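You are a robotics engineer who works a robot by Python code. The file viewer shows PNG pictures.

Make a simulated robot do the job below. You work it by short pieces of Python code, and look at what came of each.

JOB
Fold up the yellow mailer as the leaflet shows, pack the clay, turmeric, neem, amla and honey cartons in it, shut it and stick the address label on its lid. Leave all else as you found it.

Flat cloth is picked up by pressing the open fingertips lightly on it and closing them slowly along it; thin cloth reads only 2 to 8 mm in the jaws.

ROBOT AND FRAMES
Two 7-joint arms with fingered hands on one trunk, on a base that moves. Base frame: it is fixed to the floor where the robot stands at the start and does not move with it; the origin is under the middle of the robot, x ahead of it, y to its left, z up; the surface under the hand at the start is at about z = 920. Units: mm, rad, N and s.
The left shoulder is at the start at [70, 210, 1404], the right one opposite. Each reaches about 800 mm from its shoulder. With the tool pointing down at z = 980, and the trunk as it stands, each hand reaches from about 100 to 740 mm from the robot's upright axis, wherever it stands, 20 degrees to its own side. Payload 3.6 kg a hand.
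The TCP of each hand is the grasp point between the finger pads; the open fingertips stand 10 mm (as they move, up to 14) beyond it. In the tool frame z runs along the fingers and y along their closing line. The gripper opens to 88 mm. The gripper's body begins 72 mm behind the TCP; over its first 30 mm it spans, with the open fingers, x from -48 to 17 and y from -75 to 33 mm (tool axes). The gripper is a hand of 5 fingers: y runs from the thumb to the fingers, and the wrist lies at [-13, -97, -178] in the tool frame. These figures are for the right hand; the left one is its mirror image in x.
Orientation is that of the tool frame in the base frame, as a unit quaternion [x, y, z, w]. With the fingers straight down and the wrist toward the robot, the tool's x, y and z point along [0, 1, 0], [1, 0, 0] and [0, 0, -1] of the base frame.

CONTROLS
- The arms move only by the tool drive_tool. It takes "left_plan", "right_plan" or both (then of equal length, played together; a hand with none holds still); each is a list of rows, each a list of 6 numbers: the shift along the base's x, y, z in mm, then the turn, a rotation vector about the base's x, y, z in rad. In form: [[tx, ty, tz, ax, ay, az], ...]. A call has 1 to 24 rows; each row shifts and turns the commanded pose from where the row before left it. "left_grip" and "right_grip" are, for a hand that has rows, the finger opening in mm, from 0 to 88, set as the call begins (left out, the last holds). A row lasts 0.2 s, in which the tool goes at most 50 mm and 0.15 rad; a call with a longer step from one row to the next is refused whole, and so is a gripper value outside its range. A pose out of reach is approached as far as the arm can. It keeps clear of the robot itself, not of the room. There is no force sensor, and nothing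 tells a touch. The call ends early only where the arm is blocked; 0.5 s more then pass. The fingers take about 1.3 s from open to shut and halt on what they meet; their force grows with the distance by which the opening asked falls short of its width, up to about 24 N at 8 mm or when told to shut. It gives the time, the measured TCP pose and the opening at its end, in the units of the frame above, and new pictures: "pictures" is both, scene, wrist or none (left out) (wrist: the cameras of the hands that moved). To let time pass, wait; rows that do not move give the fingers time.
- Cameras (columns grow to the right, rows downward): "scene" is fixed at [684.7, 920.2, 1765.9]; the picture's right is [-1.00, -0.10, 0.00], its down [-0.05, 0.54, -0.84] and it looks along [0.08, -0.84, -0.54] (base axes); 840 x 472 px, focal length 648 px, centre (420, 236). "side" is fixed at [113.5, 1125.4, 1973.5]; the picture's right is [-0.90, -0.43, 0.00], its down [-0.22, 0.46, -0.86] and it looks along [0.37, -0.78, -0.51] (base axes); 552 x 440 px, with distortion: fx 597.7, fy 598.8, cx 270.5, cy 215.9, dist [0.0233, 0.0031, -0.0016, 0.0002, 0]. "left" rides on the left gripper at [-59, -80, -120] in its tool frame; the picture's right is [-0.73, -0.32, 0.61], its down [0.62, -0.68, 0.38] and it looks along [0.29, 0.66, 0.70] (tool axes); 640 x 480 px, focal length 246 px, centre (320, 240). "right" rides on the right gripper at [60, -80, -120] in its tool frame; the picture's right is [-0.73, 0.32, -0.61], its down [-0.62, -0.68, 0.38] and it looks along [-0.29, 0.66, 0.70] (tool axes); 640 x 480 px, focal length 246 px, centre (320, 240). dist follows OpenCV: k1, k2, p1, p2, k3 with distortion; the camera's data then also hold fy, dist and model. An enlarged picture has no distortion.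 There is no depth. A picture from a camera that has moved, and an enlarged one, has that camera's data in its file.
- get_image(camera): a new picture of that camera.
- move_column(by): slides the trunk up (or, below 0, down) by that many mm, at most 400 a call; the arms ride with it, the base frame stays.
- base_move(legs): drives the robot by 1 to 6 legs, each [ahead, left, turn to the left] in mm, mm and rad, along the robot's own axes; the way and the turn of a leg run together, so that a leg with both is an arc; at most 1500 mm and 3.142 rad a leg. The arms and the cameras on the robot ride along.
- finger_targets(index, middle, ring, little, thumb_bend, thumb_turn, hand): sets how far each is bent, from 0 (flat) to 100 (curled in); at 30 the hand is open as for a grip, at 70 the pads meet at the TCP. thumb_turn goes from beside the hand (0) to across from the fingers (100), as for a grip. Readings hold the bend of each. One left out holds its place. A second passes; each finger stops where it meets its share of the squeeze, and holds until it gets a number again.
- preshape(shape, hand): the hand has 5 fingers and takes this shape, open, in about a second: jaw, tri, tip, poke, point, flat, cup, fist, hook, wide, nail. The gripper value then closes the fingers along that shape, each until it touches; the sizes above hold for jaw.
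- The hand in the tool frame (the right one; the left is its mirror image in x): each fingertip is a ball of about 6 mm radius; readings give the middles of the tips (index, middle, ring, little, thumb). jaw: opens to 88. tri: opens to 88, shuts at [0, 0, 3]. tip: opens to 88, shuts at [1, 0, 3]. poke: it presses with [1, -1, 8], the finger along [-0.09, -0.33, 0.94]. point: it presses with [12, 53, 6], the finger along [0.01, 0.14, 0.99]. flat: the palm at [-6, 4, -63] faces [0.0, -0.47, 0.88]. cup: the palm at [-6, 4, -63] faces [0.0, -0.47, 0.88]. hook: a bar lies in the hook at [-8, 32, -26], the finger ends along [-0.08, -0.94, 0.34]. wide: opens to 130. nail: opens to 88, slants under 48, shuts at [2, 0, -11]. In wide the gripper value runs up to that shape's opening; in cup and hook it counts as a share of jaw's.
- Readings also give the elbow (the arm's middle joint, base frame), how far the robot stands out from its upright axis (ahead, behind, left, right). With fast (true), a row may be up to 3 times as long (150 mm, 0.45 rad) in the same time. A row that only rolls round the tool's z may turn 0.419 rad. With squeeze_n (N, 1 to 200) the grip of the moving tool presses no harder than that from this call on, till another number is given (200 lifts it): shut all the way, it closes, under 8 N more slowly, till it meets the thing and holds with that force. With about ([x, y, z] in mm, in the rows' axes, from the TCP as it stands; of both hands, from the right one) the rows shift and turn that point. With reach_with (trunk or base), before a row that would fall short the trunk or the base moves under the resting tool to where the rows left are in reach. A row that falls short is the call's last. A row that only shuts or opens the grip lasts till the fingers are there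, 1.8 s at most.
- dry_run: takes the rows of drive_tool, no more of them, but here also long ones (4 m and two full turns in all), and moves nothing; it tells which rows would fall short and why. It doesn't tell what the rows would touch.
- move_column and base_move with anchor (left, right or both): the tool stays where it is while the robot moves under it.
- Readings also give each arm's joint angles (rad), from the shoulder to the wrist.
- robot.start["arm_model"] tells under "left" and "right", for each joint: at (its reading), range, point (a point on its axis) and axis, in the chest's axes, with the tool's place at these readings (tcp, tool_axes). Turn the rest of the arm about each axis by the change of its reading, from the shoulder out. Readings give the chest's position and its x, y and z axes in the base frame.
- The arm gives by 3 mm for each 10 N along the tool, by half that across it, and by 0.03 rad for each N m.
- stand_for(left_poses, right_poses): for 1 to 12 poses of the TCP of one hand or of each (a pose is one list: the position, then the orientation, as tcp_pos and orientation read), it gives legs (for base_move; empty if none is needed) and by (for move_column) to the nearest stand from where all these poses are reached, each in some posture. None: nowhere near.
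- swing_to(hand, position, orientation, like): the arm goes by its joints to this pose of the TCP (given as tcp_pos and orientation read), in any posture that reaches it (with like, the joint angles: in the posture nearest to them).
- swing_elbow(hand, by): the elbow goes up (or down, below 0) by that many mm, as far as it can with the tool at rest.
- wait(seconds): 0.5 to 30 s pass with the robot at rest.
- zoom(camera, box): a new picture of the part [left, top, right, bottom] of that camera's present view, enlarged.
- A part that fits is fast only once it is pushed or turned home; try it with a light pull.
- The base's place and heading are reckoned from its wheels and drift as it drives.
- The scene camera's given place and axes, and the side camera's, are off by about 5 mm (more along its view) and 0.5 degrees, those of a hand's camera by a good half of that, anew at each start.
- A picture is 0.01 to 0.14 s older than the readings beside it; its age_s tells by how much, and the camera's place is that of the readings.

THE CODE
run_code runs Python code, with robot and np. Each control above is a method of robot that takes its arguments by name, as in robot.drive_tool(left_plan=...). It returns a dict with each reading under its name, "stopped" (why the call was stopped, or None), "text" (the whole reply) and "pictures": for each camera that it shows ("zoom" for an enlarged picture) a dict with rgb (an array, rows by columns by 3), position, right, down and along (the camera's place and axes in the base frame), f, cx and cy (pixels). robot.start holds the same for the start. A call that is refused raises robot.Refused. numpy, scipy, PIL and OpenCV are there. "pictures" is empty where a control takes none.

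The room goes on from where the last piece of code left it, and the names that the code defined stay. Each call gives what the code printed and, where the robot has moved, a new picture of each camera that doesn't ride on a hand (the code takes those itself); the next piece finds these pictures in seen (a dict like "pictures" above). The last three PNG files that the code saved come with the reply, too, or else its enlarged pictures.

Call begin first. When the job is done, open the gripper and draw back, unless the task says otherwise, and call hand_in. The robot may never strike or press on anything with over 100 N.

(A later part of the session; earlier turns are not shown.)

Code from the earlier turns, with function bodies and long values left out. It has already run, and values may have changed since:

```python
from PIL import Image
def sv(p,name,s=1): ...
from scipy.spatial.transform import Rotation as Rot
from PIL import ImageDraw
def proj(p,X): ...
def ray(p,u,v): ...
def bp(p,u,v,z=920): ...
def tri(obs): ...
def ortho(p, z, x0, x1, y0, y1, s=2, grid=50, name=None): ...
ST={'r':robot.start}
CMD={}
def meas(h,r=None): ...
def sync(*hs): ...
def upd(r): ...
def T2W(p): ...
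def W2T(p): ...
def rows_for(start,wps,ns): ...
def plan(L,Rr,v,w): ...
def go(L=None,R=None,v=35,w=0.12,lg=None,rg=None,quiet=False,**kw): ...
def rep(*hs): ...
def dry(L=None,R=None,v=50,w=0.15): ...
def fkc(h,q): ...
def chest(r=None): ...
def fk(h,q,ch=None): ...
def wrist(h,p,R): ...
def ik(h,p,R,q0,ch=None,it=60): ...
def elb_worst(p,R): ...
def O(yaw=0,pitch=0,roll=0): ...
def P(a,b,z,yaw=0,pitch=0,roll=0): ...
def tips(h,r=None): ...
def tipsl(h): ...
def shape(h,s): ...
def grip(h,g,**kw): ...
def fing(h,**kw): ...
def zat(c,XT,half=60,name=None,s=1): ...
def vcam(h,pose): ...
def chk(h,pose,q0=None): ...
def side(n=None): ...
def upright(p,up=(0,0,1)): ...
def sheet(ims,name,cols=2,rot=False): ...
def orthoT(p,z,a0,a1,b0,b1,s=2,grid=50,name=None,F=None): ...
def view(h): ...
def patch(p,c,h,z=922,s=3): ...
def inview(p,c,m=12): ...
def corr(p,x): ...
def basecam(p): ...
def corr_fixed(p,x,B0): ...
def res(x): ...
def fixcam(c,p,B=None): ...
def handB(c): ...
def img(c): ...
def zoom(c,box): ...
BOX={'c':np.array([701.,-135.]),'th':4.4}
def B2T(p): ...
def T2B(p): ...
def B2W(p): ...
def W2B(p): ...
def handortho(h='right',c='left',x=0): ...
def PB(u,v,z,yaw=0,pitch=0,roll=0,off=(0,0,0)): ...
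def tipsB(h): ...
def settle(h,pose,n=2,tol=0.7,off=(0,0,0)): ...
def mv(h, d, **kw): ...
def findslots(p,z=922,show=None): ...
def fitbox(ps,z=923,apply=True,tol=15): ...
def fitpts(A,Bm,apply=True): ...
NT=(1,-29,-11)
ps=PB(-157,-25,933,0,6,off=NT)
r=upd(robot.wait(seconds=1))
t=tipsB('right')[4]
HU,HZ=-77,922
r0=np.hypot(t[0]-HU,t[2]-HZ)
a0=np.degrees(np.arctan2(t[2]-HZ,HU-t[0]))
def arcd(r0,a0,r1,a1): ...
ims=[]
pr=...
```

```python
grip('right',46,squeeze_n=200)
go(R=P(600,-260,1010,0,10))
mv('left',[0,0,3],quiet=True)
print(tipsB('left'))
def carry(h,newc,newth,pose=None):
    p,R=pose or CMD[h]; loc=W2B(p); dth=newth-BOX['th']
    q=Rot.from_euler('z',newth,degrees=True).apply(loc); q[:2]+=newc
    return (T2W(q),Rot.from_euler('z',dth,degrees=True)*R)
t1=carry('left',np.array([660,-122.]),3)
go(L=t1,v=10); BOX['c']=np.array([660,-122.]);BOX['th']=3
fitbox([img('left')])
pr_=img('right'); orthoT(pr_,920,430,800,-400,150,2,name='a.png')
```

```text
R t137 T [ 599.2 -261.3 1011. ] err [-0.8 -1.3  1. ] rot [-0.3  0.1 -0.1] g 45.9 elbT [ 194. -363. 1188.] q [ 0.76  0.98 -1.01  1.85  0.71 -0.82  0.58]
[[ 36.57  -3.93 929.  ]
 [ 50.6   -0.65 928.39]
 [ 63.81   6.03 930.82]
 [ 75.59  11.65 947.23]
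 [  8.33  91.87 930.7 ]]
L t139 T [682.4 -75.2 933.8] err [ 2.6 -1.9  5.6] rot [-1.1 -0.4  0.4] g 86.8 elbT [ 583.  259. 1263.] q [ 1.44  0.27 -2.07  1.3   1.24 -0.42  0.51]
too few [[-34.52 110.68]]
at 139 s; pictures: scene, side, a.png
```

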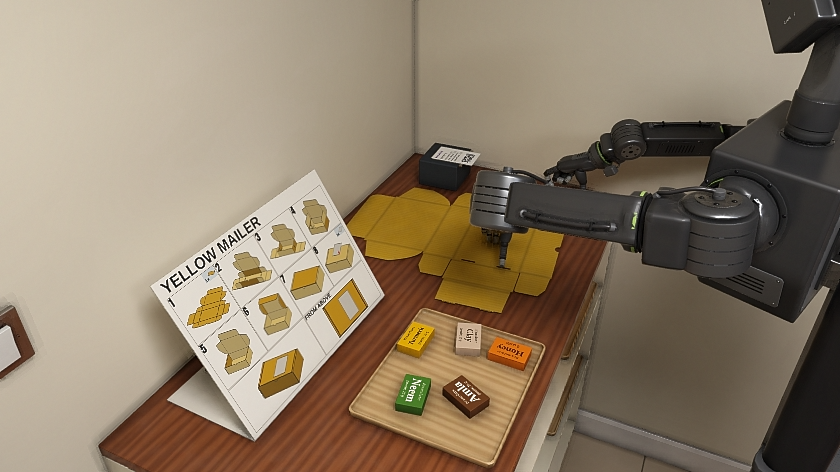

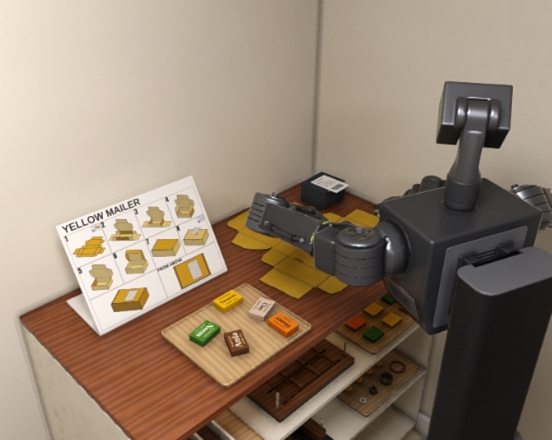

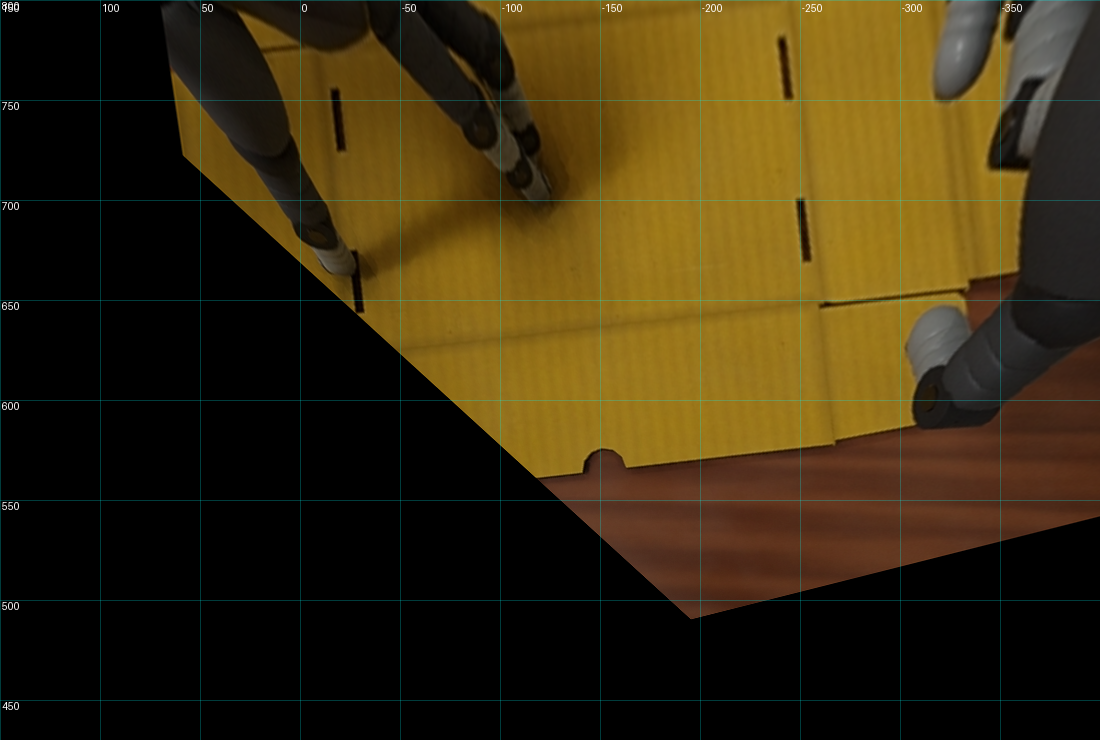

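```python
mv('left',[0,0,45])
BOX['c']=np.array([712.3,-136.6]);BOX['th']=6.5
go(L=PB(-30,100,985,-45,0))
shape('left','flat'); shape('right','flat'); print(tipsl('left'),tipsl('right'))
fitbox([img('left'),img('right')])
FL=(8,85,-12);FR=(-8,85,-12)
pl=PB(30,60,940,-40,5,off=FL); pr=PB(30,-80,940,0,5,off=FR)
print(chk('left',pl)); print(chk('right',pr))
go(L=pl,R=pr); print(tipsB('left'),tipsB('right'))
for i in range(5):
    go(L=(CMD['left'][0]-[0,0,3.5],CMD['left'][1]),R=(CMD['right'][0]-[0,0,3.5],CMD['right'][1]),quiet=True)
    print(CMD['left'][0][2].round(1),meas('left')[0][2],tipsB('left')[:3,2],'|',CMD['right'][0][2].round(1),meas('right')[0][2],tipsB('right')[:3,2])
sv(img('left'),'a.png',1.5)
```

```text
L t140 T [680.7 -74.3 973.9] err [ 0.9 -1.1  0.7] rot [0.1 0.3 0.3] g 87.9 elbT [ 584.  270. 1289.] q [ 1.52  0.31 -2.04  1.39  1.3  -0.5   0.49]
L t142 T [671.7 -42.1 985.7] err [ 0.5 -1.5  0.7] rot [-0.   0.3  0.2] g 88.0 elbT [ 588.  299. 1284.] q [ 1.5   0.4  -1.96  1.66  0.77 -0.89  1.34]
[[-10.3  78.9 -18. ]
 [  8.9  89.4 -15.1]
 [ 26.5  81.6 -19.9]
 [ 46.   62.6 -28.3]
 [-35.7  47.2 -40. ]] [[  8.7  78.7 -18.7]
 [ -8.8  86.5 -12.4]
 [-26.8  75.7 -13.6]
 [-46.9  54.3 -22.2]
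 [ 41.7  41.6 -38.1]]
n 8 shift [-1.2  0.5] turn 0.09 res 1.9
{'c': array([ 711.  , -136.22]), 'th': np.float64(6.591335068222469)}
e0.0 q[ 1.33  0.38 -1.99  1.63  0.43 -0.93  1.6 ] elb[ 580.  295. 1231.] wr[ 573.   38. 1089.]
e0.0 q[ 0.83  0.64 -1.14  1.4   0.79 -0.72  0.33] elb[ 278. -310. 1147.] wr[ 556. -239. 1089.]
L t145 T [660.3 -33.4 921.7] err [0.6 0.4 1.1] rot [0.  0.3 0.2] g 0.1 elbT [ 577.  298. 1230.] q [ 1.31  0.39 -1.97  1.63  0.42 -0.94  1.59]
R t145 T [ 667.3 -216.1  919.5] err [ 1.3 -2.2 -1.1] rot [ 0.1 -0.3  0.2] g 0.0 elbT [ 276. -310. 1148.] q [ 0.83  0.64 -1.15  1.4   0.78 -0.7   0.34]
[[ 14.14  50.73 946.24]
 [ 34.66  58.61 944.18]
 [ 39.66  77.37 948.27]
 [ 37.61 105.02 956.95]
 [-26.82  54.49 966.05]] [[  26.27  -64.43  947.71]
 [  34.94  -83.09  943.88]
 [  27.69 -101.12  947.  ]
 [   7.61 -120.41  955.46]
 [  -9.34  -41.09  963.52]]
917.1 917.6 [942.14 940.08 944.17] | 917.1 916.9 [945.23 941.43 944.56]
913.6 912.6 [936.88 935.08 939.17] | 913.6 913.8 [942.24 938.48 941.62]
910.1 910.2 [932.91 932.68 936.77] | 910.1 911.0 [939.33 935.53 938.66]
906.6 907.8 [931.49 930.28 934.37] | 906.6 906.8 [935.13 931.33 934.46]
903.1 904.4 [928.6  928.37 931.11] | 903.1 904.2 [932.53 930.62 931.86]
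at 149 s; pictures: scene, side, a.png
```

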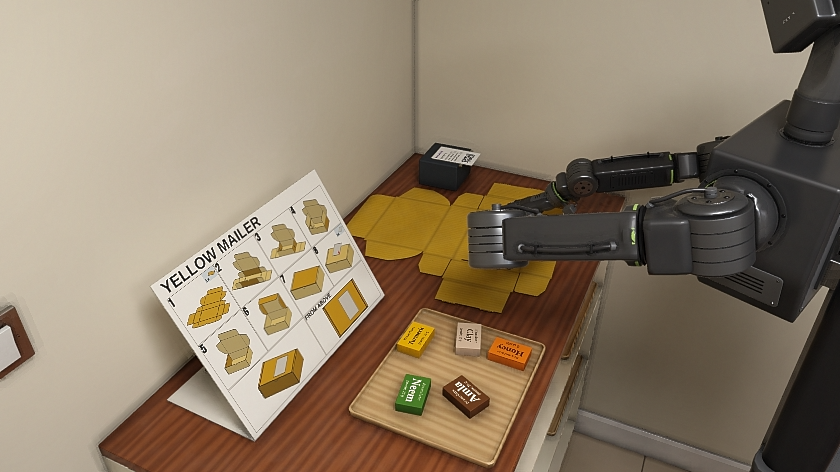

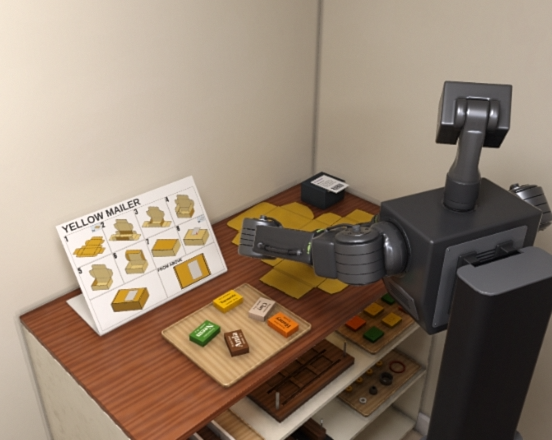

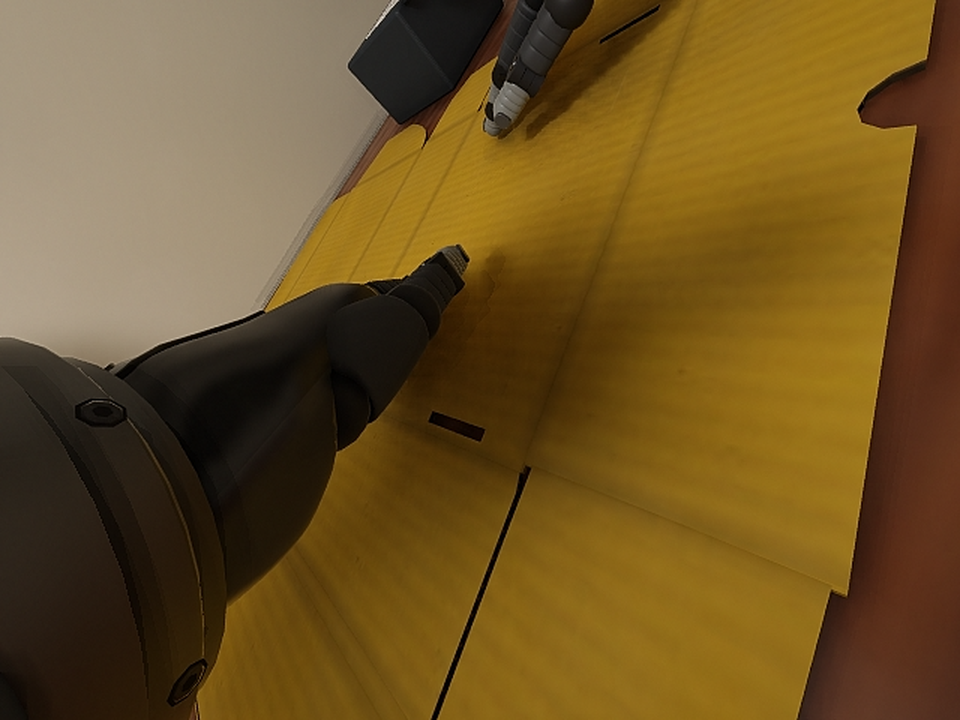

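```python
go(L=(CMD['left'][0]-[0,0,4],CMD['left'][1]),R=(CMD['right'][0]-[0,0,5],CMD['right'][1]))
print(tipsB('left')[:3].ravel(),tipsB('right')[:3].ravel())
nc,nt=np.array([671,-126.]),4
go(L=carry('left',nc,nt),R=carry('right',nc,nt),v=8); BOX['c']=nc;BOX['th']=nt
print(tipsB('left')[:3].ravel(),tipsB('right')[:3].ravel())
pL=img('left');pR=img('right'); fitbox([pL,pR],tol=25)
sheet([orthoT(p,920,430,830,-350,100,1.6) for p in (pL,pR)],'a.png')
```

```text
L t150 T [659.1 -33.7 901.2] err [-0.6  0.1  2.1] rot [-0.4 -0.2  0.3] g 0.1 elbT [ 570.  296. 1217.] q [ 1.25  0.38 -1.96  1.58  0.36 -0.92  1.61]
R t150 T [ 664.8 -215.9  899.3] err [-1.1 -2.   1.2] rot [-0.  -0.5 -0. ] g 0.0 elbT [ 274. -304. 1141.] q [ 0.8   0.61 -1.15  1.35  0.76 -0.65  0.33]
[ 14.5   51.21 928.04  33.68  58.93 927.18  38.24  77.51 928.54] [  23.85  -64.25  927.74   33.97  -83.16  926.94   25.11 -100.95  927.12]
L t152 T [625.2 -20.2 900.9] err [0.8 1.2 1.8] rot [-0.4 -0.2 -0. ] g 0.1 elbT [ 571.  312. 1214.] q [ 1.24  0.43 -1.98  1.72  0.29 -0.97  1.64]
R t152 T [ 622.5 -202.2  899.6] err [-0.  -0.6  1.5] rot [-0.  -0.8 -0.1] g 0.0 elbT [ 237. -314. 1134.] q [ 0.68  0.7  -1.09  1.58  0.57 -0.73  0.53]
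[ 15.7   50.91 928.42  35.42  59.54 926.14  41.83  78.6  929.28] [ 24.99 -63.15 928.52  33.71 -80.98 926.42  26.18 -99.86 927.9 ]
too few []
at 152 s; pictures: scene, side, a.png
```

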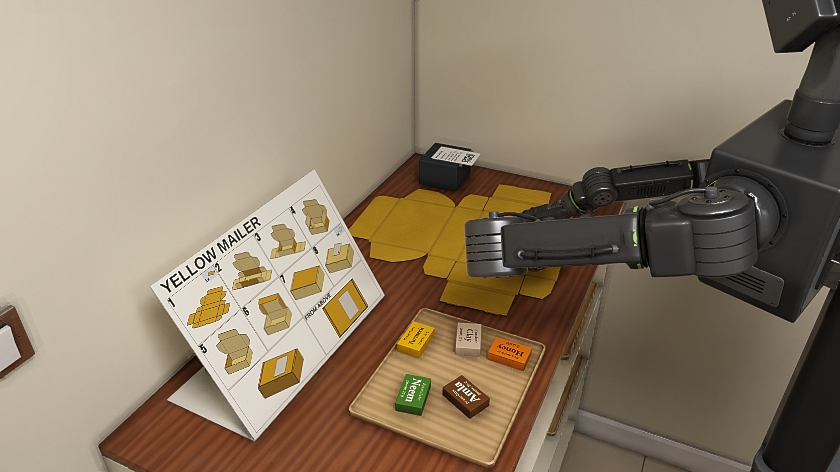

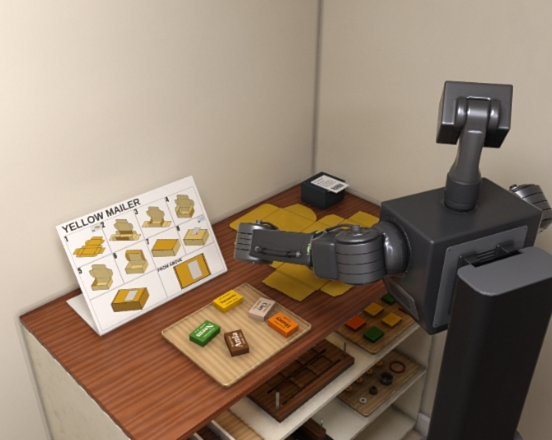

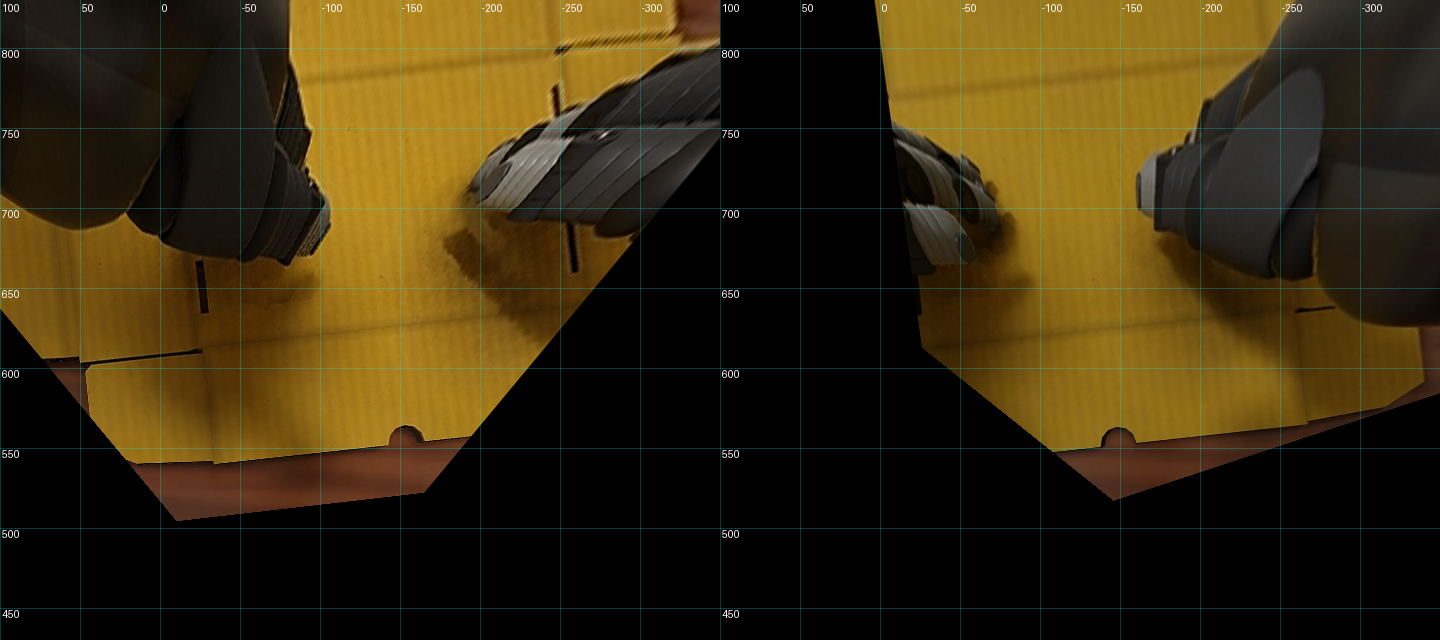

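```python
go(L=(CMD['left'][0]+[0,0,70],CMD['left'][1]),R=(CMD['right'][0]+[0,0,70],CMD['right'][1]))
BOX['c']=np.array([699.,-134]);BOX['th']=6.3
shape('left','point'); shape('right','point'); robot.wait(seconds=1)
PLt=(-12,52,2);PRt=(12,52,2)
pl=PB(90,228,985,-10,15,off=PLt); pr=PB(90,-228,985,-20,22,off=PRt)
print(chk('left',pl)); print(chk('right',pr)); dry(L=pl,R=pr)
go(L=pl,R=pr)
pL=img('left');pR=img('right'); fitbox([pL,pR]); print(tipsl('left')[0],tipsl('right')[0])
sheet([orthoT(p,923,-150,200,-300,300,1.3,F=B2W) for p in (pL,pR)],'a.png',1)
```

```text
L t153 T [624.6 -21.1 967.9] err [ 0.2  0.3 -1.2] rot [-0.   0.4 -0. ] g 0.1 elbT [ 583.  321. 1255.] q [ 1.39  0.48 -1.95  1.88  0.45 -1.05  1.58]
R t153 T [ 620.3 -201.3  967.6] err [-2.2  0.3 -0.5] rot [ 0.  -0.3 -0. ] g 0.0 elbT [ 236. -337. 1159.] q [ 0.78  0.78 -1.08  1.75  0.66 -0.89  0.56]
e0.0 q[ 1.32  0.74 -1.93  1.93  0.24 -1.33  1.91] elb[ 568.  403. 1247.] wr[ 575.  139. 1120.]
e0.1 q[ 0.94  0.48 -1.    0.87  0.6  -0.39  0.46] elb[ 327. -283. 1164.] wr[ 608. -326. 1096.]
every row is in reach
left fingertips at the last pose, as now bent (base frame): [[753.0, -165.0, 987.0], [699.0, -120.0, 1018.0], [700.0, -106.0, 1022.0], [703.0, -96.0, 1026.0], [723.0, -155.0, 1001.0]]
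right fingertips at the last pose, as now bent (base frame): [[644.0, -609.0, 988.0], [572.0, -585.0, 1011.0], [562.0, -594.0, 1014.0], [555.0, -602.0, 1017.0], [618.0, -588.0, 998.0]]
L t157 T [712.8 119.9 972.8] err [-0.8  2.2 -0.7] rot [-0.   0.2 -0. ] g 0.1 elbT [ 565.  404. 1249.] q [ 1.33  0.75 -1.94  1.94  0.24 -1.33  1.92]
R t157 T [ 762.  -351.2  968.9] err [-1.1 -0.4  1.5] rot [0.3 0.2 0.3] g 80.6 elbT [ 321. -285. 1162.] q [ 0.93  0.49 -0.97  0.9   0.6  -0.42  0.45]
n 2 shift [-1.6  2. ] turn -0.42 res 1.8
{'c': array([ 697.15, -132.14]), 'th': np.float64(5.87778377010604)}
[-12.4  53.2   0.1] [12.7 53.5 -1.1]
at 157 s; pictures: scene, side, a.png
```

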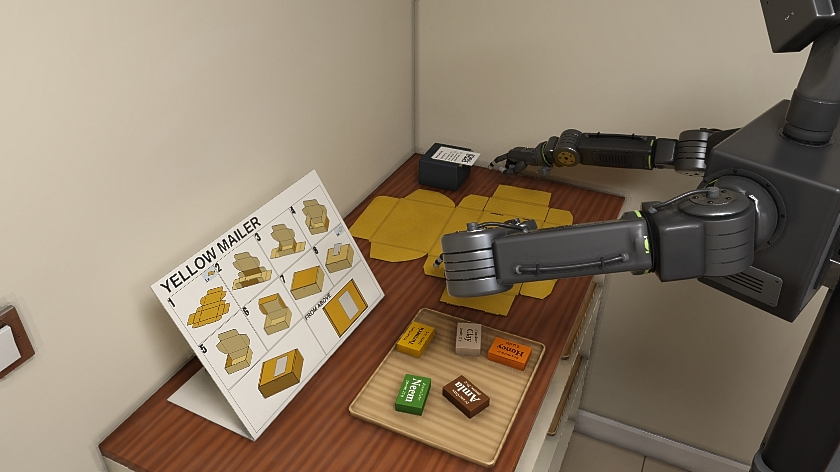

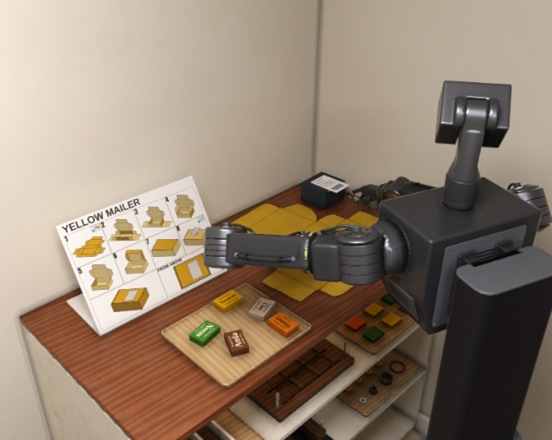

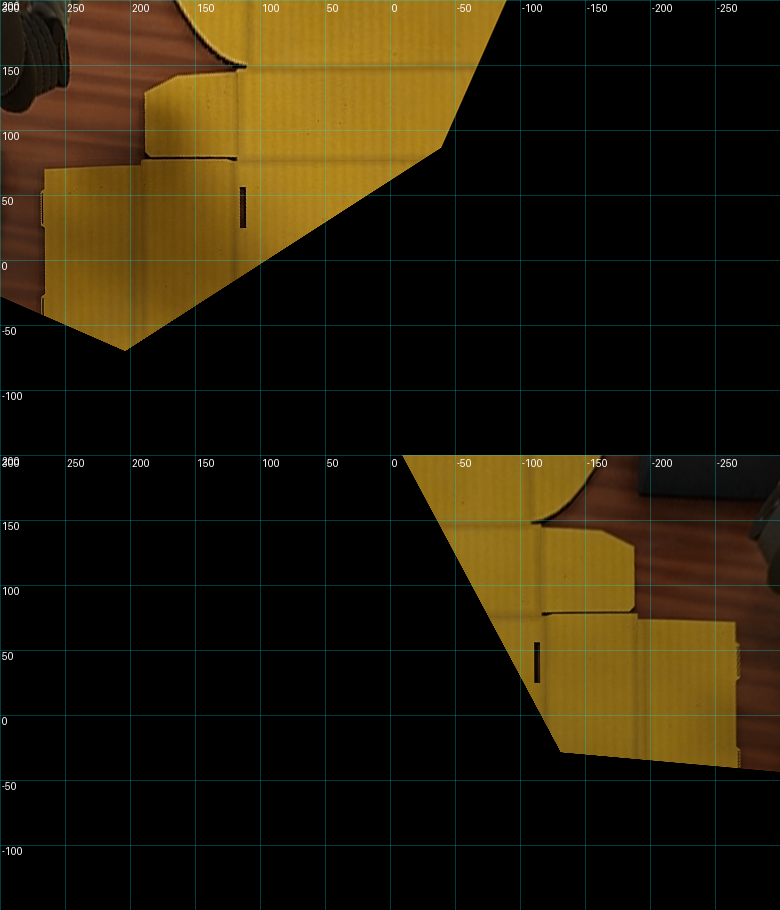

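```python
PLt=tuple(tipsl('left')[0]);PRt=tuple(tipsl('right')[0])
pl=PB(86,228,936,-10,12,off=PLt); pr=PB(86,-228,936,-20,17,off=PRt)
go(L=pl,R=pr); settle('left',pl); settle('right',pr)
def mv2(dl,dr,**kw):
    f=lambda d:B2W(d)-B2W([0,0,0])
    return go(L=(CMD['left'][0]+f(dl),CMD['left'][1]),R=(CMD['right'][0]+f(dr),CMD['right'][1]),**kw)
mv2([0,0,-10.5],[0,0,-10.5],v=4); print(tipsB('left')[[0,4]].ravel(),tipsB('right')[[0,4]].ravel())
mv2([-9,0,0],[-9,0,0],v=5,quiet=True)
nc,nt=np.array([650,-130.]),3
go(L=carry('left',nc,nt),R=carry('right',nc,nt),v=8); BOX['c']=nc;BOX['th']=nt
print(tipsB('left')[[0,4]].ravel(),tipsB('right')[[0,4]].ravel())
pL=img('left');pR=img('right'); fitbox([pL,pR],tol=25)
sheet([orthoT(p,923,-150,200,-300,300,1.3,F=B2W) for p in (pL,pR)],'a.png',1)
```

```text
L t159 T [709.2 120.3 925.9] err [0.9 0.7 0.9] rot [-0.1  0.3  0.2] g 0.1 elbT [ 562.  396. 1230.] q [ 1.26  0.71 -1.96  1.84  0.22 -1.25  1.95]
R t159 T [ 752.8 -352.2  920.6] err [-0.9 -2.1  1.3] rot [-0.2 -0.3  0.2] g 80.6 elbT [ 336. -267. 1155.] q [ 0.94  0.42 -1.03  0.71  0.74 -0.36  0.32]
L t162 T [708.5 117.7 915.7] err [0.8 0.2 0.8] rot [-0.1  0.3  0.2] g 0.1 elbT [ 562.  389. 1221.] q [ 1.23  0.69 -1.96  1.8   0.2  -1.24  1.96]
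R t162 T [ 754.6 -351.6  910.6] err [ 0.2 -3.1  1.5] rot [-0.2 -0.3  0.2] g 80.6 elbT [ 341. -259. 1156.] q [ 0.94  0.38 -1.04  0.64  0.79 -0.32  0.27]
[ 86.1  226.35 926.42  54.71 229.03 942.9 ] [  86.71 -229.38  927.53   57.27 -216.03  939.49]
L t166 T [665.  118.3 915.1] err [ 1.  -0.1  0.2] rot [-0.1  0.4  0.2] g 0.1 elbT [ 560.  401. 1218.] q [ 1.22  0.72 -2.    1.95  0.13 -1.32  1.99]
R t166 T [ 688.4 -350.6  907.3] err [ 1.1 -1.2 -1.8] rot [ 0.1 -0.4  0.3] g 0.0 elbT [ 261. -301. 1127.] q [ 0.7   0.61 -0.9   1.15  0.37 -0.5   0.67]
[ 77.27 226.08 925.77  45.9  228.82 942.28] [  79.46 -228.28  924.06   49.4  -214.24  936.28]
n 2 shift [-0.1  1.1] turn 0.34 res 1.4
{'c': array([ 649.81, -128.91]), 'th': np.float64(3.339024324451449)}
at 166 s; pictures: scene, side, a.png
```

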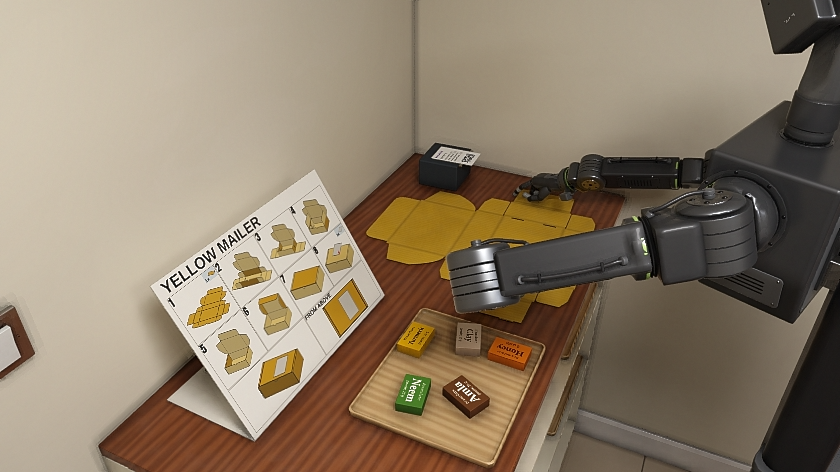

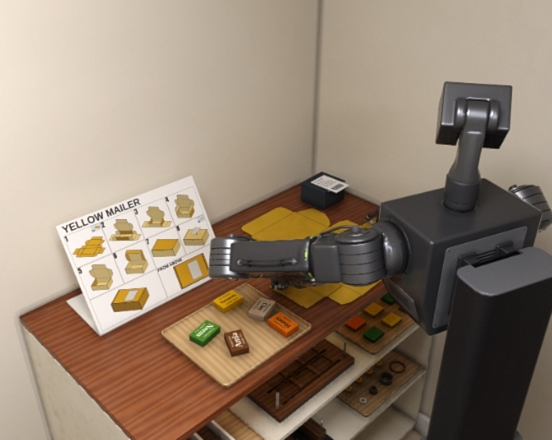

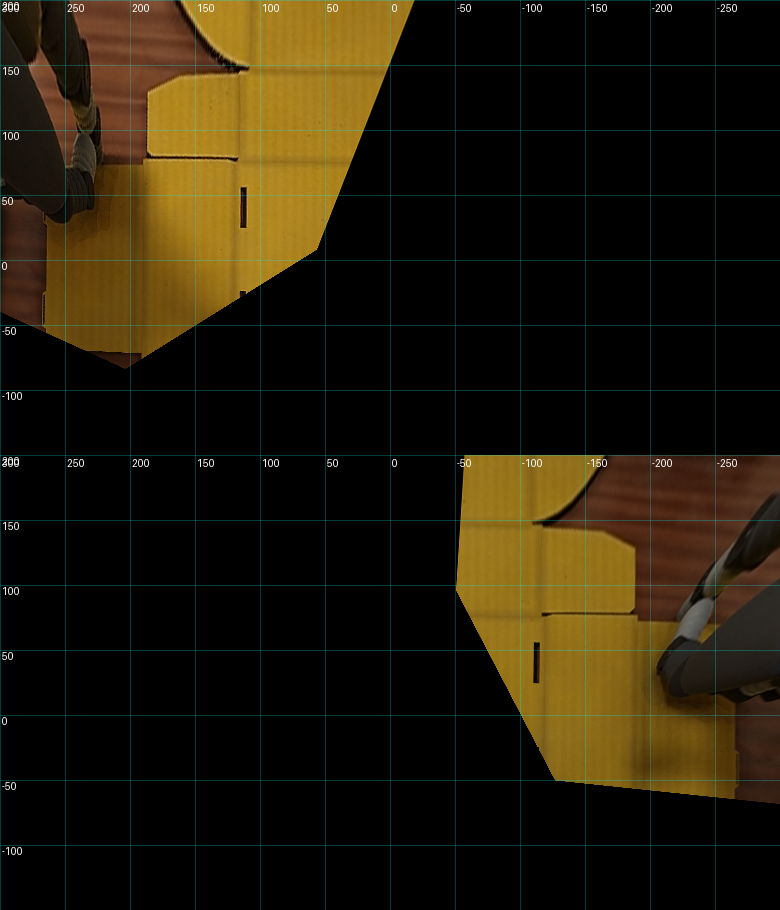

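```python
nc,nt=np.array([610,-127.]),0
def about(pose,off,dR):  # turn about tool point
    p,R=pose; c=p+R.apply(off); R2=dR*R; return (c-R2.apply(off),R2)
tl=about(carry('left',nc,nt),PLt,Rot.from_euler('z',-15,degrees=True))
go(L=tl,R=carry('right',nc,nt),v=8); BOX['c']=nc;BOX['th']=nt
mv2([6,0,10],[6,0,10],quiet=True); mv2([0,0,50],[0,0,50],quiet=True)
go(L=PB(-10,130,1010,-35,0),R=PB(-60,-110,1020,-5,10))
pL=img('left');pR=img('right'); fitbox([pL,pR],tol=25)
sheet([orthoT(p,920,420,720,-400,150,2,20) for p in (pL,pR)],'a.png',1)
```

```text
L t168 T [646.1 131.4 913.8] err [ 0.2  0.4 -1.1] rot [-0.2  0.1 -0. ] g 80.5 elbT [ 546.  441. 1236.] q [ 1.26  0.86 -2.1   2.03 -0.04 -1.03  1.87]
R t168 T [ 634.6 -351.6  909.9] err [ 0.  -2.3  0.8] rot [-0.2 -0.2 -0.1] g 0.0 elbT [ 207. -316. 1116.] q [ 0.52  0.73 -0.78  1.41  0.22 -0.61  0.83]
L t172 T [ 600.6    0.7 1009.4] err [ 0.6 -2.3 -0.6] rot [0.  0.3 0. ] g 80.5 elbT [ 587.  334. 1300.] q [ 1.54  0.52 -1.97  2.04  0.66 -1.12  1.58]
R t172 T [ 549.4 -237.7 1021.2] err [-0.6 -0.7  1.2] rot [-0.2 -0.3 -0.2] g 80.6 elbT [ 153. -364. 1178.] q [ 0.53  1.03 -0.82  2.12  0.52 -0.98  0.77]
n 7 shift [ 0.4 -1.2] turn -0.20 res 0.9
{'c': array([ 610.37, -128.25]), 'th': np.float64(-0.20153162874169234)}
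at 172 s; pictures: scene, side, a.png
```

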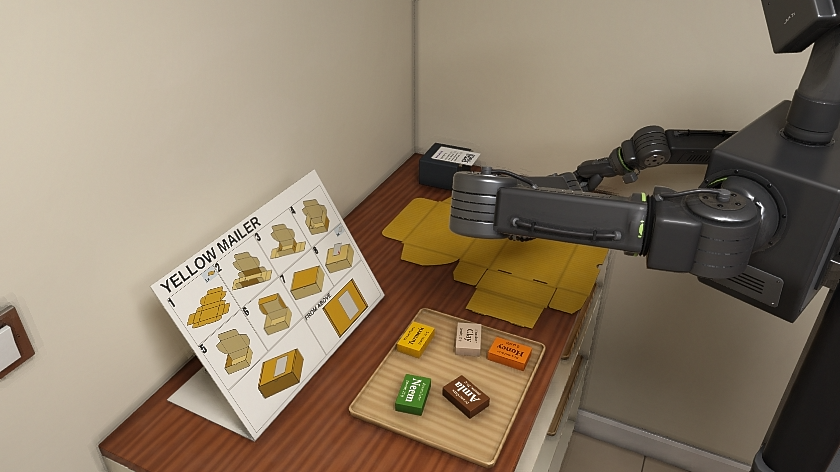

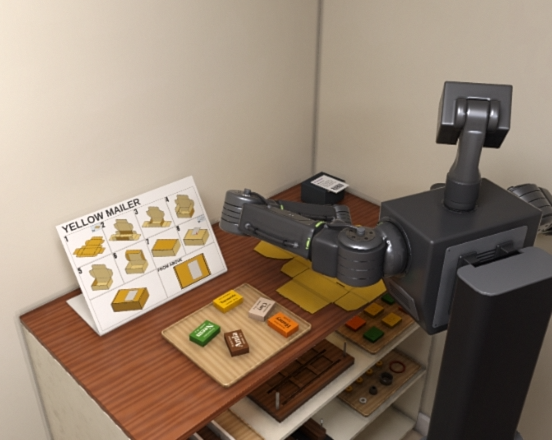

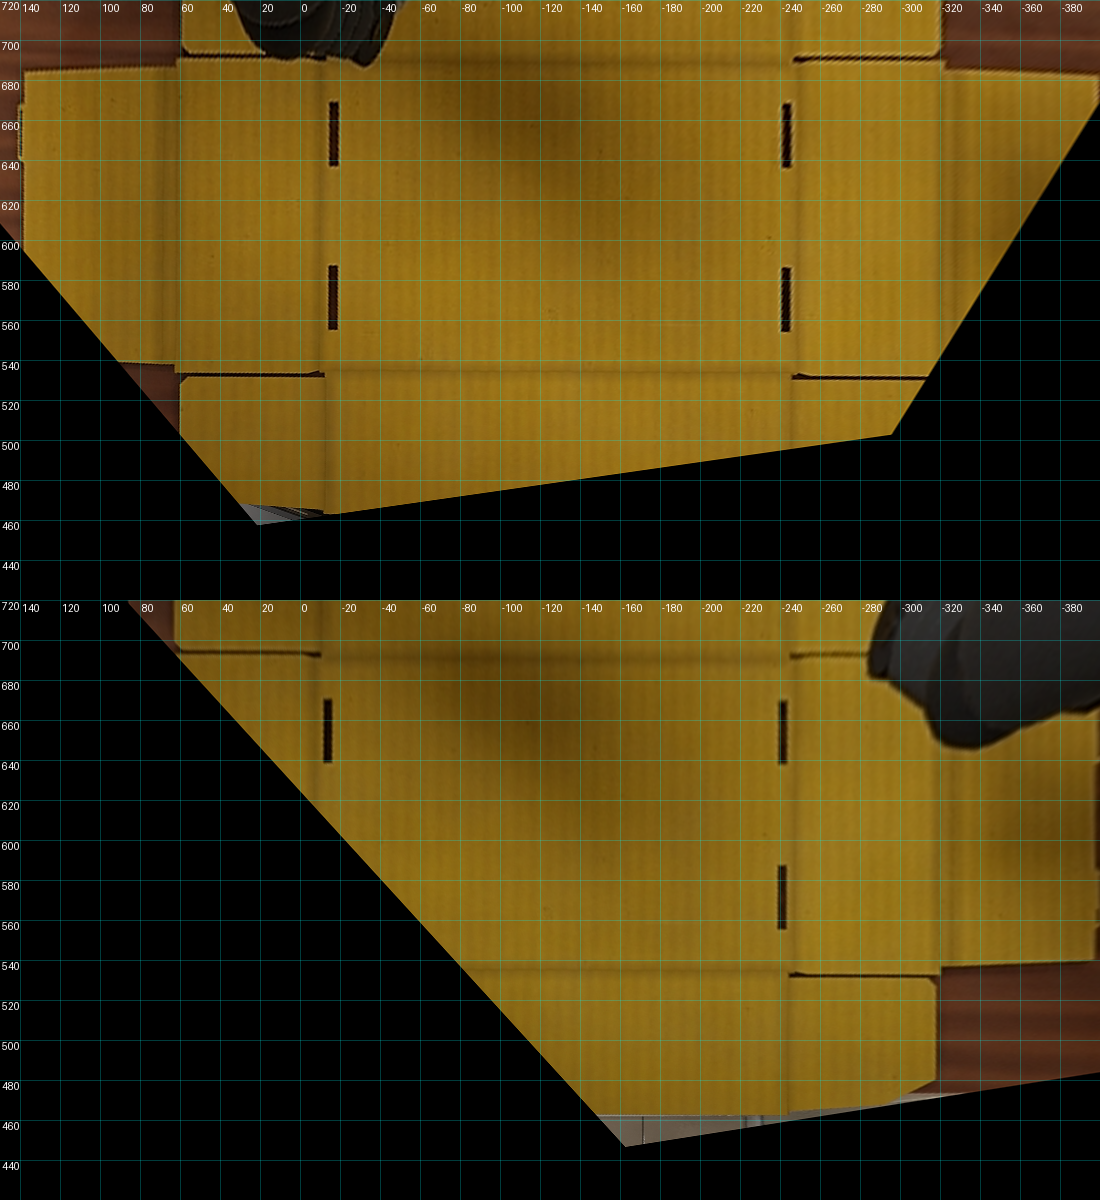

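```python
pl=PB(86,228,975,-25,12,off=PLt); pr=PB(86,-228,975,-20,17,off=PRt)
go(L=pl,R=pr)
pl=PB(86,228,936,-25,12,off=PLt); pr=PB(86,-228,936,-20,17,off=PRt)
go(L=pl,R=pr); settle('left',pl); settle('right',pr)
mv2([0,0,-10],[0,0,-10],v=4,quiet=True)
mv2([-24,0,0],[-24,0,0],v=6,quiet=True); BOX['c']=BOX['c']-[15,0]
mv2([6,0,10],[6,0,10],quiet=True); mv2([0,0,50],[0,0,50],quiet=True)
go(L=PB(0,130,1010,-35,0),R=PB(-50,-110,1010,-5,10))
fitbox([img('left'),img('right')],tol=25)
shape('left','jaw'); grip('left',88); shape('right','nail'); grip('right',46)
for pit in (15,25,35):
  for yaw in (0,-15):
    pr=PB(-165,-45,905,yaw,pit,off=NT); print(pit,yaw,chk('right',pr),elb_worst(*pr))
dry(R=PB(-165,-45,905,-10,25,off=NT))
```

```text
L t174 T [657.  133.1 962. ] err [ 1.6  0.3 -2. ] rot [-0.1  0.2  0.2] g 80.5 elbT [ 546.  458. 1267.] q [ 1.37  0.93 -2.08  2.12  0.09 -1.03  1.77]
R t174 T [ 645.  -350.4  958.2] err [ 1.6  0.5 -0.1] rot [-0.   0.   0.2] g 80.6 elbT [ 212. -329. 1138.] q [ 0.6   0.78 -0.8   1.51  0.33 -0.72  0.79]
L t176 T [655.9 132.7 924.7] err [ 0.5 -0.1 -0.3] rot [-0.1  0.2  0.2] g 80.5 elbT [ 548.  440. 1243.] q [ 1.3   0.88 -2.1   2.03 -0.   -1.    1.84]
R t176 T [ 644.3 -352.   920.8] err [ 0.9 -1.   1.5] rot [-0.   0.   0.2] g 80.6 elbT [ 212. -317. 1119.] q [ 0.56  0.73 -0.8   1.41  0.27 -0.63  0.8 ]
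L t184 T [ 595.3    0.4 1008.9] err [-0.6 -1.3 -1.1] rot [ 0.1 -0.1  0.1] g 0.1 elbT [ 587.  330. 1297.] q [ 1.54  0.52 -1.98  2.05  0.64 -1.13  1.6 ]
R t184 T [ 545.2 -239.2 1009.2] err [ 0.2 -1.1 -0.8] rot [-0.1 -0.2  0. ] g 80.9 elbT [ 150. -363. 1176.] q [ 0.51  1.04 -0.83  2.11  0.5  -0.95  0.79]
n 7 shift [0.1 0. ] turn -0.19 res 0.7
{'c': array([ 595.45, -128.2 ]), 'th': np.float64(-0.38960839604154834)}
15 0 e0.0 q[ 0.05  1.01 -0.86  2.15 -0.14 -0.71  1.07] elb[  83. -331. 1136.] wr[ 321. -185. 1049.] -379.1042226687165
15 -15 e0.0 q[ 0.02  0.93 -0.86  2.17 -0.28 -0.97  1.26] elb[  85. -315. 1116.] wr[ 322. -156. 1049.] -371.12227130821526
25 0 e0.1 q[-0.15  0.96 -0.72  2.12 -0.49 -0.56  1.26] elb[  54. -314. 1125.] wr[ 298. -185. 1028.] -377.41318019520253
25 -15 e0.1 q[-0.13  0.89 -0.78  2.15 -0.6  -0.87  1.4 ] elb[  60. -299. 1107.] wr[ 299. -150. 1028.] -367.1402332050903
35 0 e0.2 q[-0.36  0.82 -0.5   2.07 -0.91 -0.37  1.47] elb[  18. -272. 1103.] wr[ 279. -185. 1003.] -373.3072862638444
35 -15 e0.0 q[-0.27  0.81 -0.69  2.1  -0.96 -0.76  1.58] elb[  35. -274. 1095.] wr[ 281. -145. 1003.] -360.77721464689427
every row is in reach
right fingertips at the last pose, as now bent (base frame): [[389.0, -337.0, 931.0], [350.0, -322.0, 943.0], [338.0, -331.0, 948.0], [331.0, -338.0, 952.0], [344.0, -309.0, 905.0]]
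at 189 s; pictures: scene, side
```

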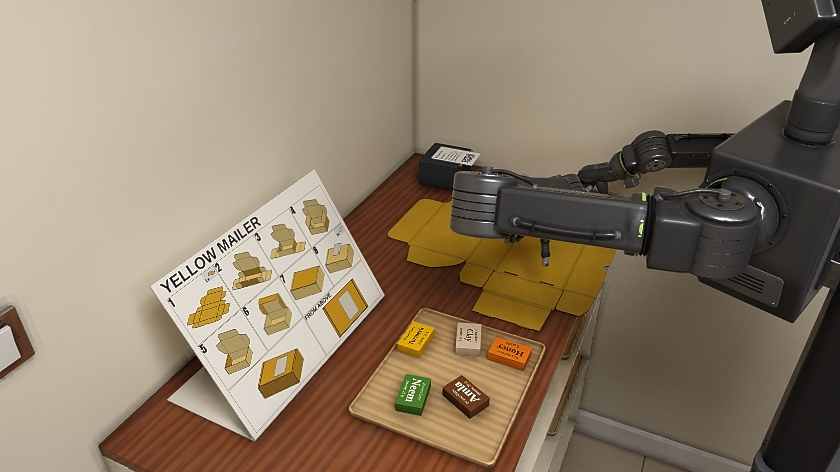

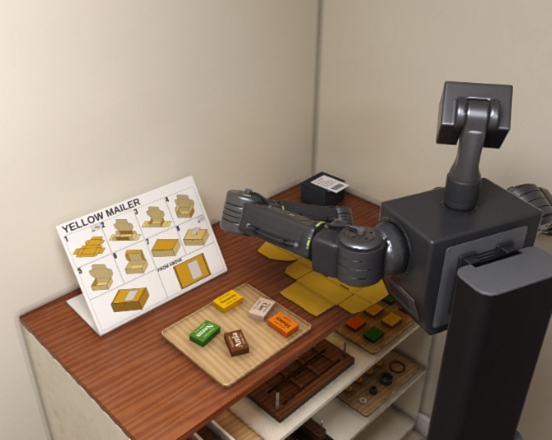

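```python
def mir(poly): return [(u,-v) for u,v in poly]
PAN={'base':(None,None,None,[(-77,-118.5),(-77,118.5),(77,118.5),(77,-118.5)]),
 'F':('base',(-77,0),(0,1,0),[(-77,-115.5),(-147,-115.5),(-147,-10),(-137,0),(-147,10),(-147,115.5),(-77,115.5)]),
 'K':('base',(77,0),(0,-1,0),[(77,-115.5),(148,-115.5),(148,115.5),(77,115.5)]),
 'lid':('K',(148,0),(0,-1,0),[(148,-108),(298,-108),(298,108),(148,108)]),
 'tuck':('lid',(298,0),(0,-1,0),[(298,-103),(345,-103),(358,-98),(364,-85),(364,85),(358,98),(345,103),(298,103)])}
for sd_,sg in (('L',1),('R',-1)):
    m=(lambda x:x) if sg>0 else mir
    PAN['eF'+sd_]=('F',(0,sg*115.5),(sg,0,0),m([(-80,115.5),(-80,184),(-84,187),(-129,187),(-141,164),(-144.5,115.5)]))
    PAN['eK'+sd_]=('K',(0,sg*115.5),(sg,0,0),m([(80,115.5),(80,184),(84,187),(130,187),(142,164),(145.5,115.5)]))
    PAN['S'+sd_]=('base',(0,sg*118.5),(sg,0,0),m([(-78,118.5),(-78,188.5),(78,188.5),(78,118.5)]))
    PAN['T'+sd_]=('S'+sd_,(0,sg*188.5),(sg,0,0),m([(-74,188.5),(-74,195.5),(74,195.5),(74,188.5)]))
    PAN['I'+sd_]=('T'+sd_,(0,sg*195.5),(sg,0,0),m([(-74,195.5),(-70,264),(-56,264),(-53,267.5),(-27,267.5),(-25,264),(25,264),(27,267.5),(53,267.5),(56,264),(70,264),(74,195.5)]))
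    PAN['w'+sd_]=('lid',(0,sg*108),(sg,0,0),m([(151,108),(157,126),(175,146),(215,169),(270,169),(291,108)]))
ANG={}
def xf(name,ang):
    par,pt,ax,_=PAN[name]
    if par is None: return np.eye(3),np.zeros(3)
    R,t=xf(par,ang); Ri=Rot.from_rotvec(np.radians(ang.get(name,0))*np.array(ax,float)).as_matrix(); p=np.array([pt[0],pt[1],921.5])
    return R@Ri,t+R@(p-Ri@p)
def onp(name,u,v,n=0,ang=None):   # point of a panel (n: toward its inner face) in the box frame
    R,t=xf(name,ANG if ang is None else ang); return R@np.array([u,v,921.5+n])+t
def overlay(p,ang=None,name=None,s=1.5,only=None,n=0):
    im=Image.fromarray(p['rgb'].astype(np.uint8)); im=im.resize((int(im.width*s),int(im.height*s)),Image.LANCZOS); d=ImageDraw.Draw(im,'RGBA')
    for k in only or PAN:
        pts=np.array([onp(k,u,v,n,ang) for u,v in PAN[k][3]]); pts=np.vstack([pts,pts[:1]])
        for a,b in zip(pts[:-1],pts[1:]):
            uv=proj(p,B2W(np.linspace(a,b,6)))*s
            for x,y in zip(uv[:-1],uv[1:]):
                if abs(x).max()<5000 and abs(y).max()<5000: d.line([*x,*y],fill=(0,255,255,200))
    if name: im.save(name)
    return im
ps=PB(20,50,960,-75,-1); go(L=ps); ps=PB(20,50,938,-75,-1); go(L=ps); settle('left',ps); mv('left',[0,0,-10],v=5)
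go(R=PB(-170,-50,975,-5,25,off=NT))
ps=PB(-165,-50,910,-5,25,off=NT); go(R=ps); settle('right',ps,off=NT); print(tipsB('right'))
def fpt(th,r=61,v=-50): return (-77-r*np.cos(np.radians(th)),v,921.5+r*np.sin(np.radians(th)))
go(R=[PB(*fpt(a),-5,25,off=NT) for a in (-11,0,10,20,35,50,65,82)],v=8); print(tipsB('right')[4])
ANG={'F':90}
overlay(img('left'),name='a.png'); overlay(img('right'),name='b.png')
```

```text
L t193 T [617.8 -79.2 959.9] err [ 2.  -0.8 -0.1] rot [ 0.2 -0.  -0.2] g 81.5 elbT [ 590.  256. 1305.] q [ 1.59  0.26 -2.18  1.56  1.14 -0.4   0.68]
L t194 T [618.2 -78.4 937.8] err [ 2.4 -0.1 -0.2] rot [ 0.1 -0.1  0. ] g 81.5 elbT [ 586.  257. 1285.] q [ 1.53  0.26 -2.17  1.52  1.08 -0.39  0.69]
L t196 T [614.2 -78.2 932. ] err [1.5 0.4 4. ] rot [-0.8 -0.4 -0.1] g 80.6 elbT [ 587.  257. 1280.] q [ 1.5   0.27 -2.15  1.51  1.02 -0.39  0.72]
R t199 T [ 455.7 -183.4  976.2] err [-0.1 -2.5 -1.1] rot [-0.3 -0.1 -0.1] g 45.6 elbT [  55. -344. 1160.] q [-0.09  1.11 -0.72  2.37 -0.36 -0.81  1.27]
R t200 T [ 460.2 -181.4  914.3] err [-0.6 -0.5  2. ] rot [-0.2  0.  -0. ] g 45.6 elbT [  58. -315. 1126.] q [-0.12  0.97 -0.76  2.15 -0.53 -0.68  1.33]
[[-113.56  -56.57  934.23]
 [-155.56  -58.98  948.49]
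 [-162.63  -72.09  953.08]
 [-165.72  -80.63  956.89]
 [-166.03  -49.46  908.99]]
R t205 T [ 538.4 -184.7  985. ] err [-1.9 -3.2  0.8] rot [-0.2  0.  -0. ] g 45.4 elbT [ 125. -332. 1126.] q [ 0.24  0.93 -0.82  2.18 -0.11 -0.84  1.07]
[-87.34 -53.77 983.51]
at 206 s; pictures: scene, side, a.png, b.png
```

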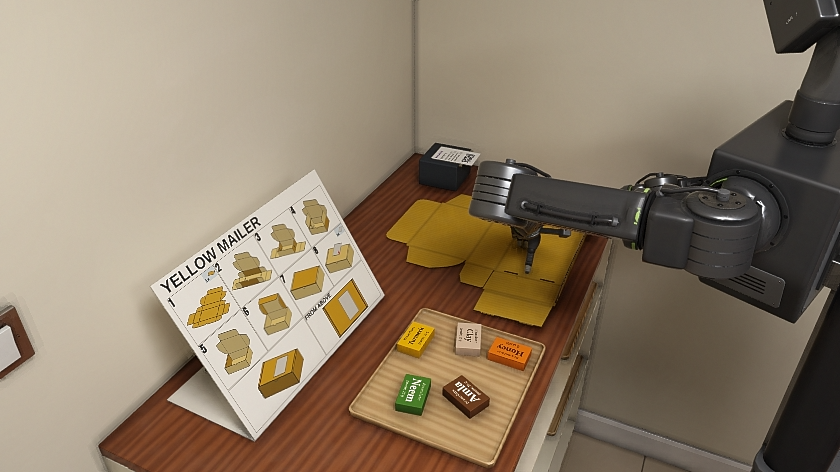

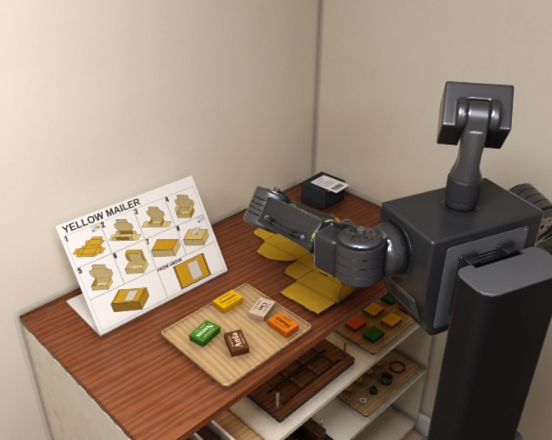

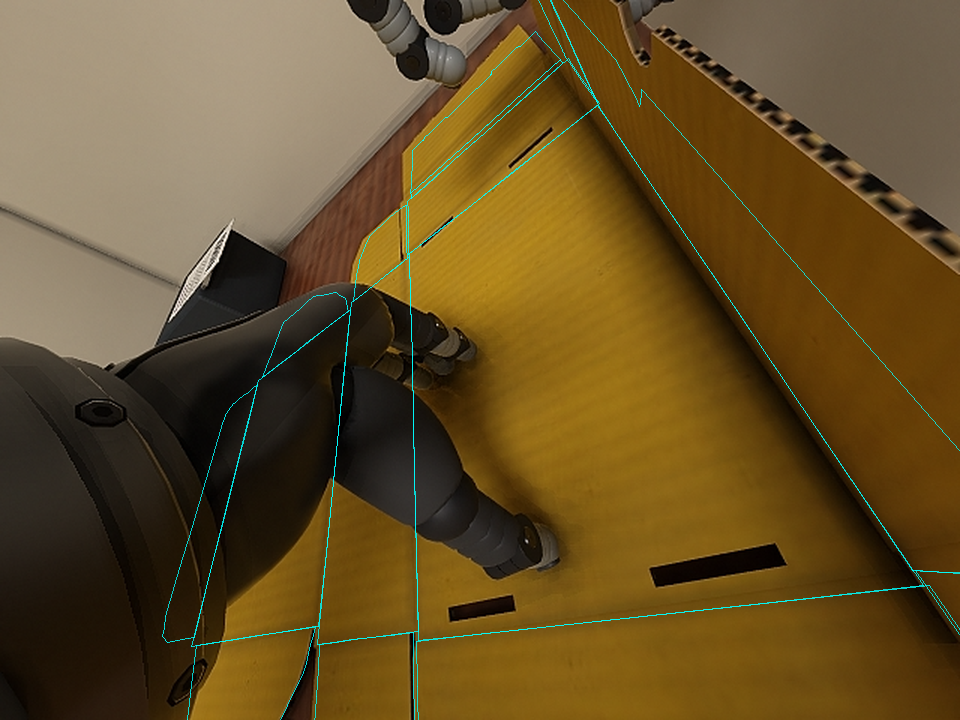

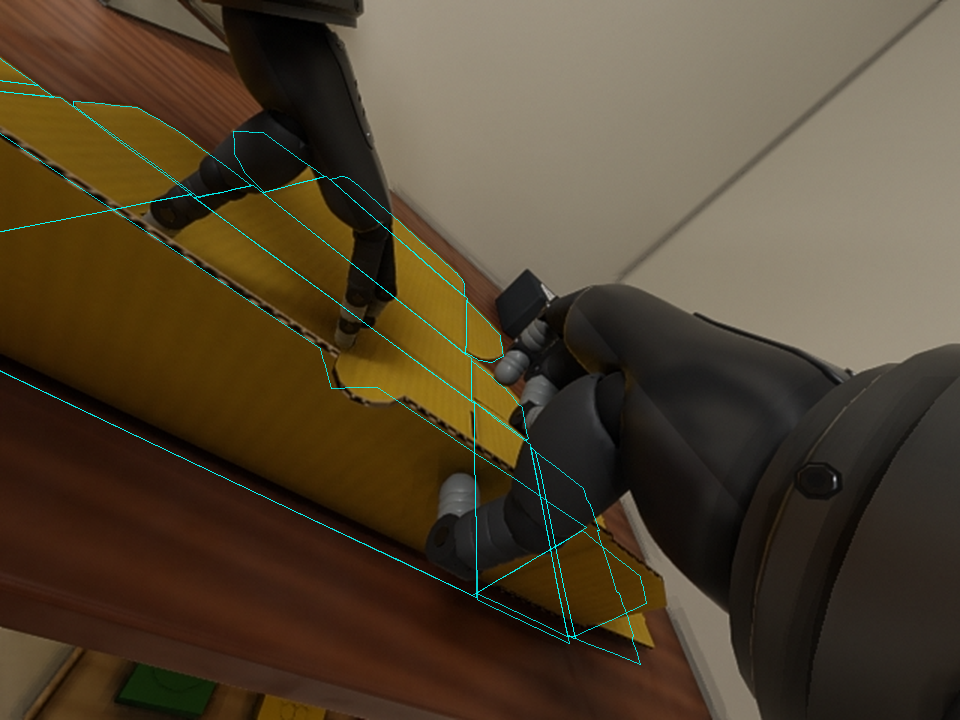

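```python
pL=img('left');pR=img('right')
X,e=tri([(pL,660/1.5,30/1.5),(pR,335/1.5,353/1.5)]); print(W2B(X),e)
fitbox([pL],apply=False)
go(R=[PB(*fpt(a),-5,25,off=NT) for a in (65,50,35,20)],v=8); robot.wait(seconds=1)
pL=img('left');pR=img('right'); fitbox([pL])
ANG={'F':60}
overlay(pL,name='a.png'); overlay(pR,name='b.png'); overlay(zoom('scene',[420,180,640,340]),name='c.png')
```

```text
[-84.46   6.59 998.87] [0.4, 0.4]
n 3 shift [ 4.5 -2.8] turn 1.08 res 2.9
R t208 T [ 491.9 -184.   943.8] err [ 0.4 -2.8 -0.8] rot [-0.2  0.  -0.1] g 46.2 elbT [  83. -327. 1130.] q [ 0.03  0.98 -0.8   2.19 -0.35 -0.75  1.23]
n 4 shift [ 2.4 -1.1] turn 1.22 res 0.5
{'c': array([ 597.81, -129.28]), 'th': np.float64(0.8348643873301904)}
at 209 s; pictures: scene, side, a.png, b.png, c.png
```

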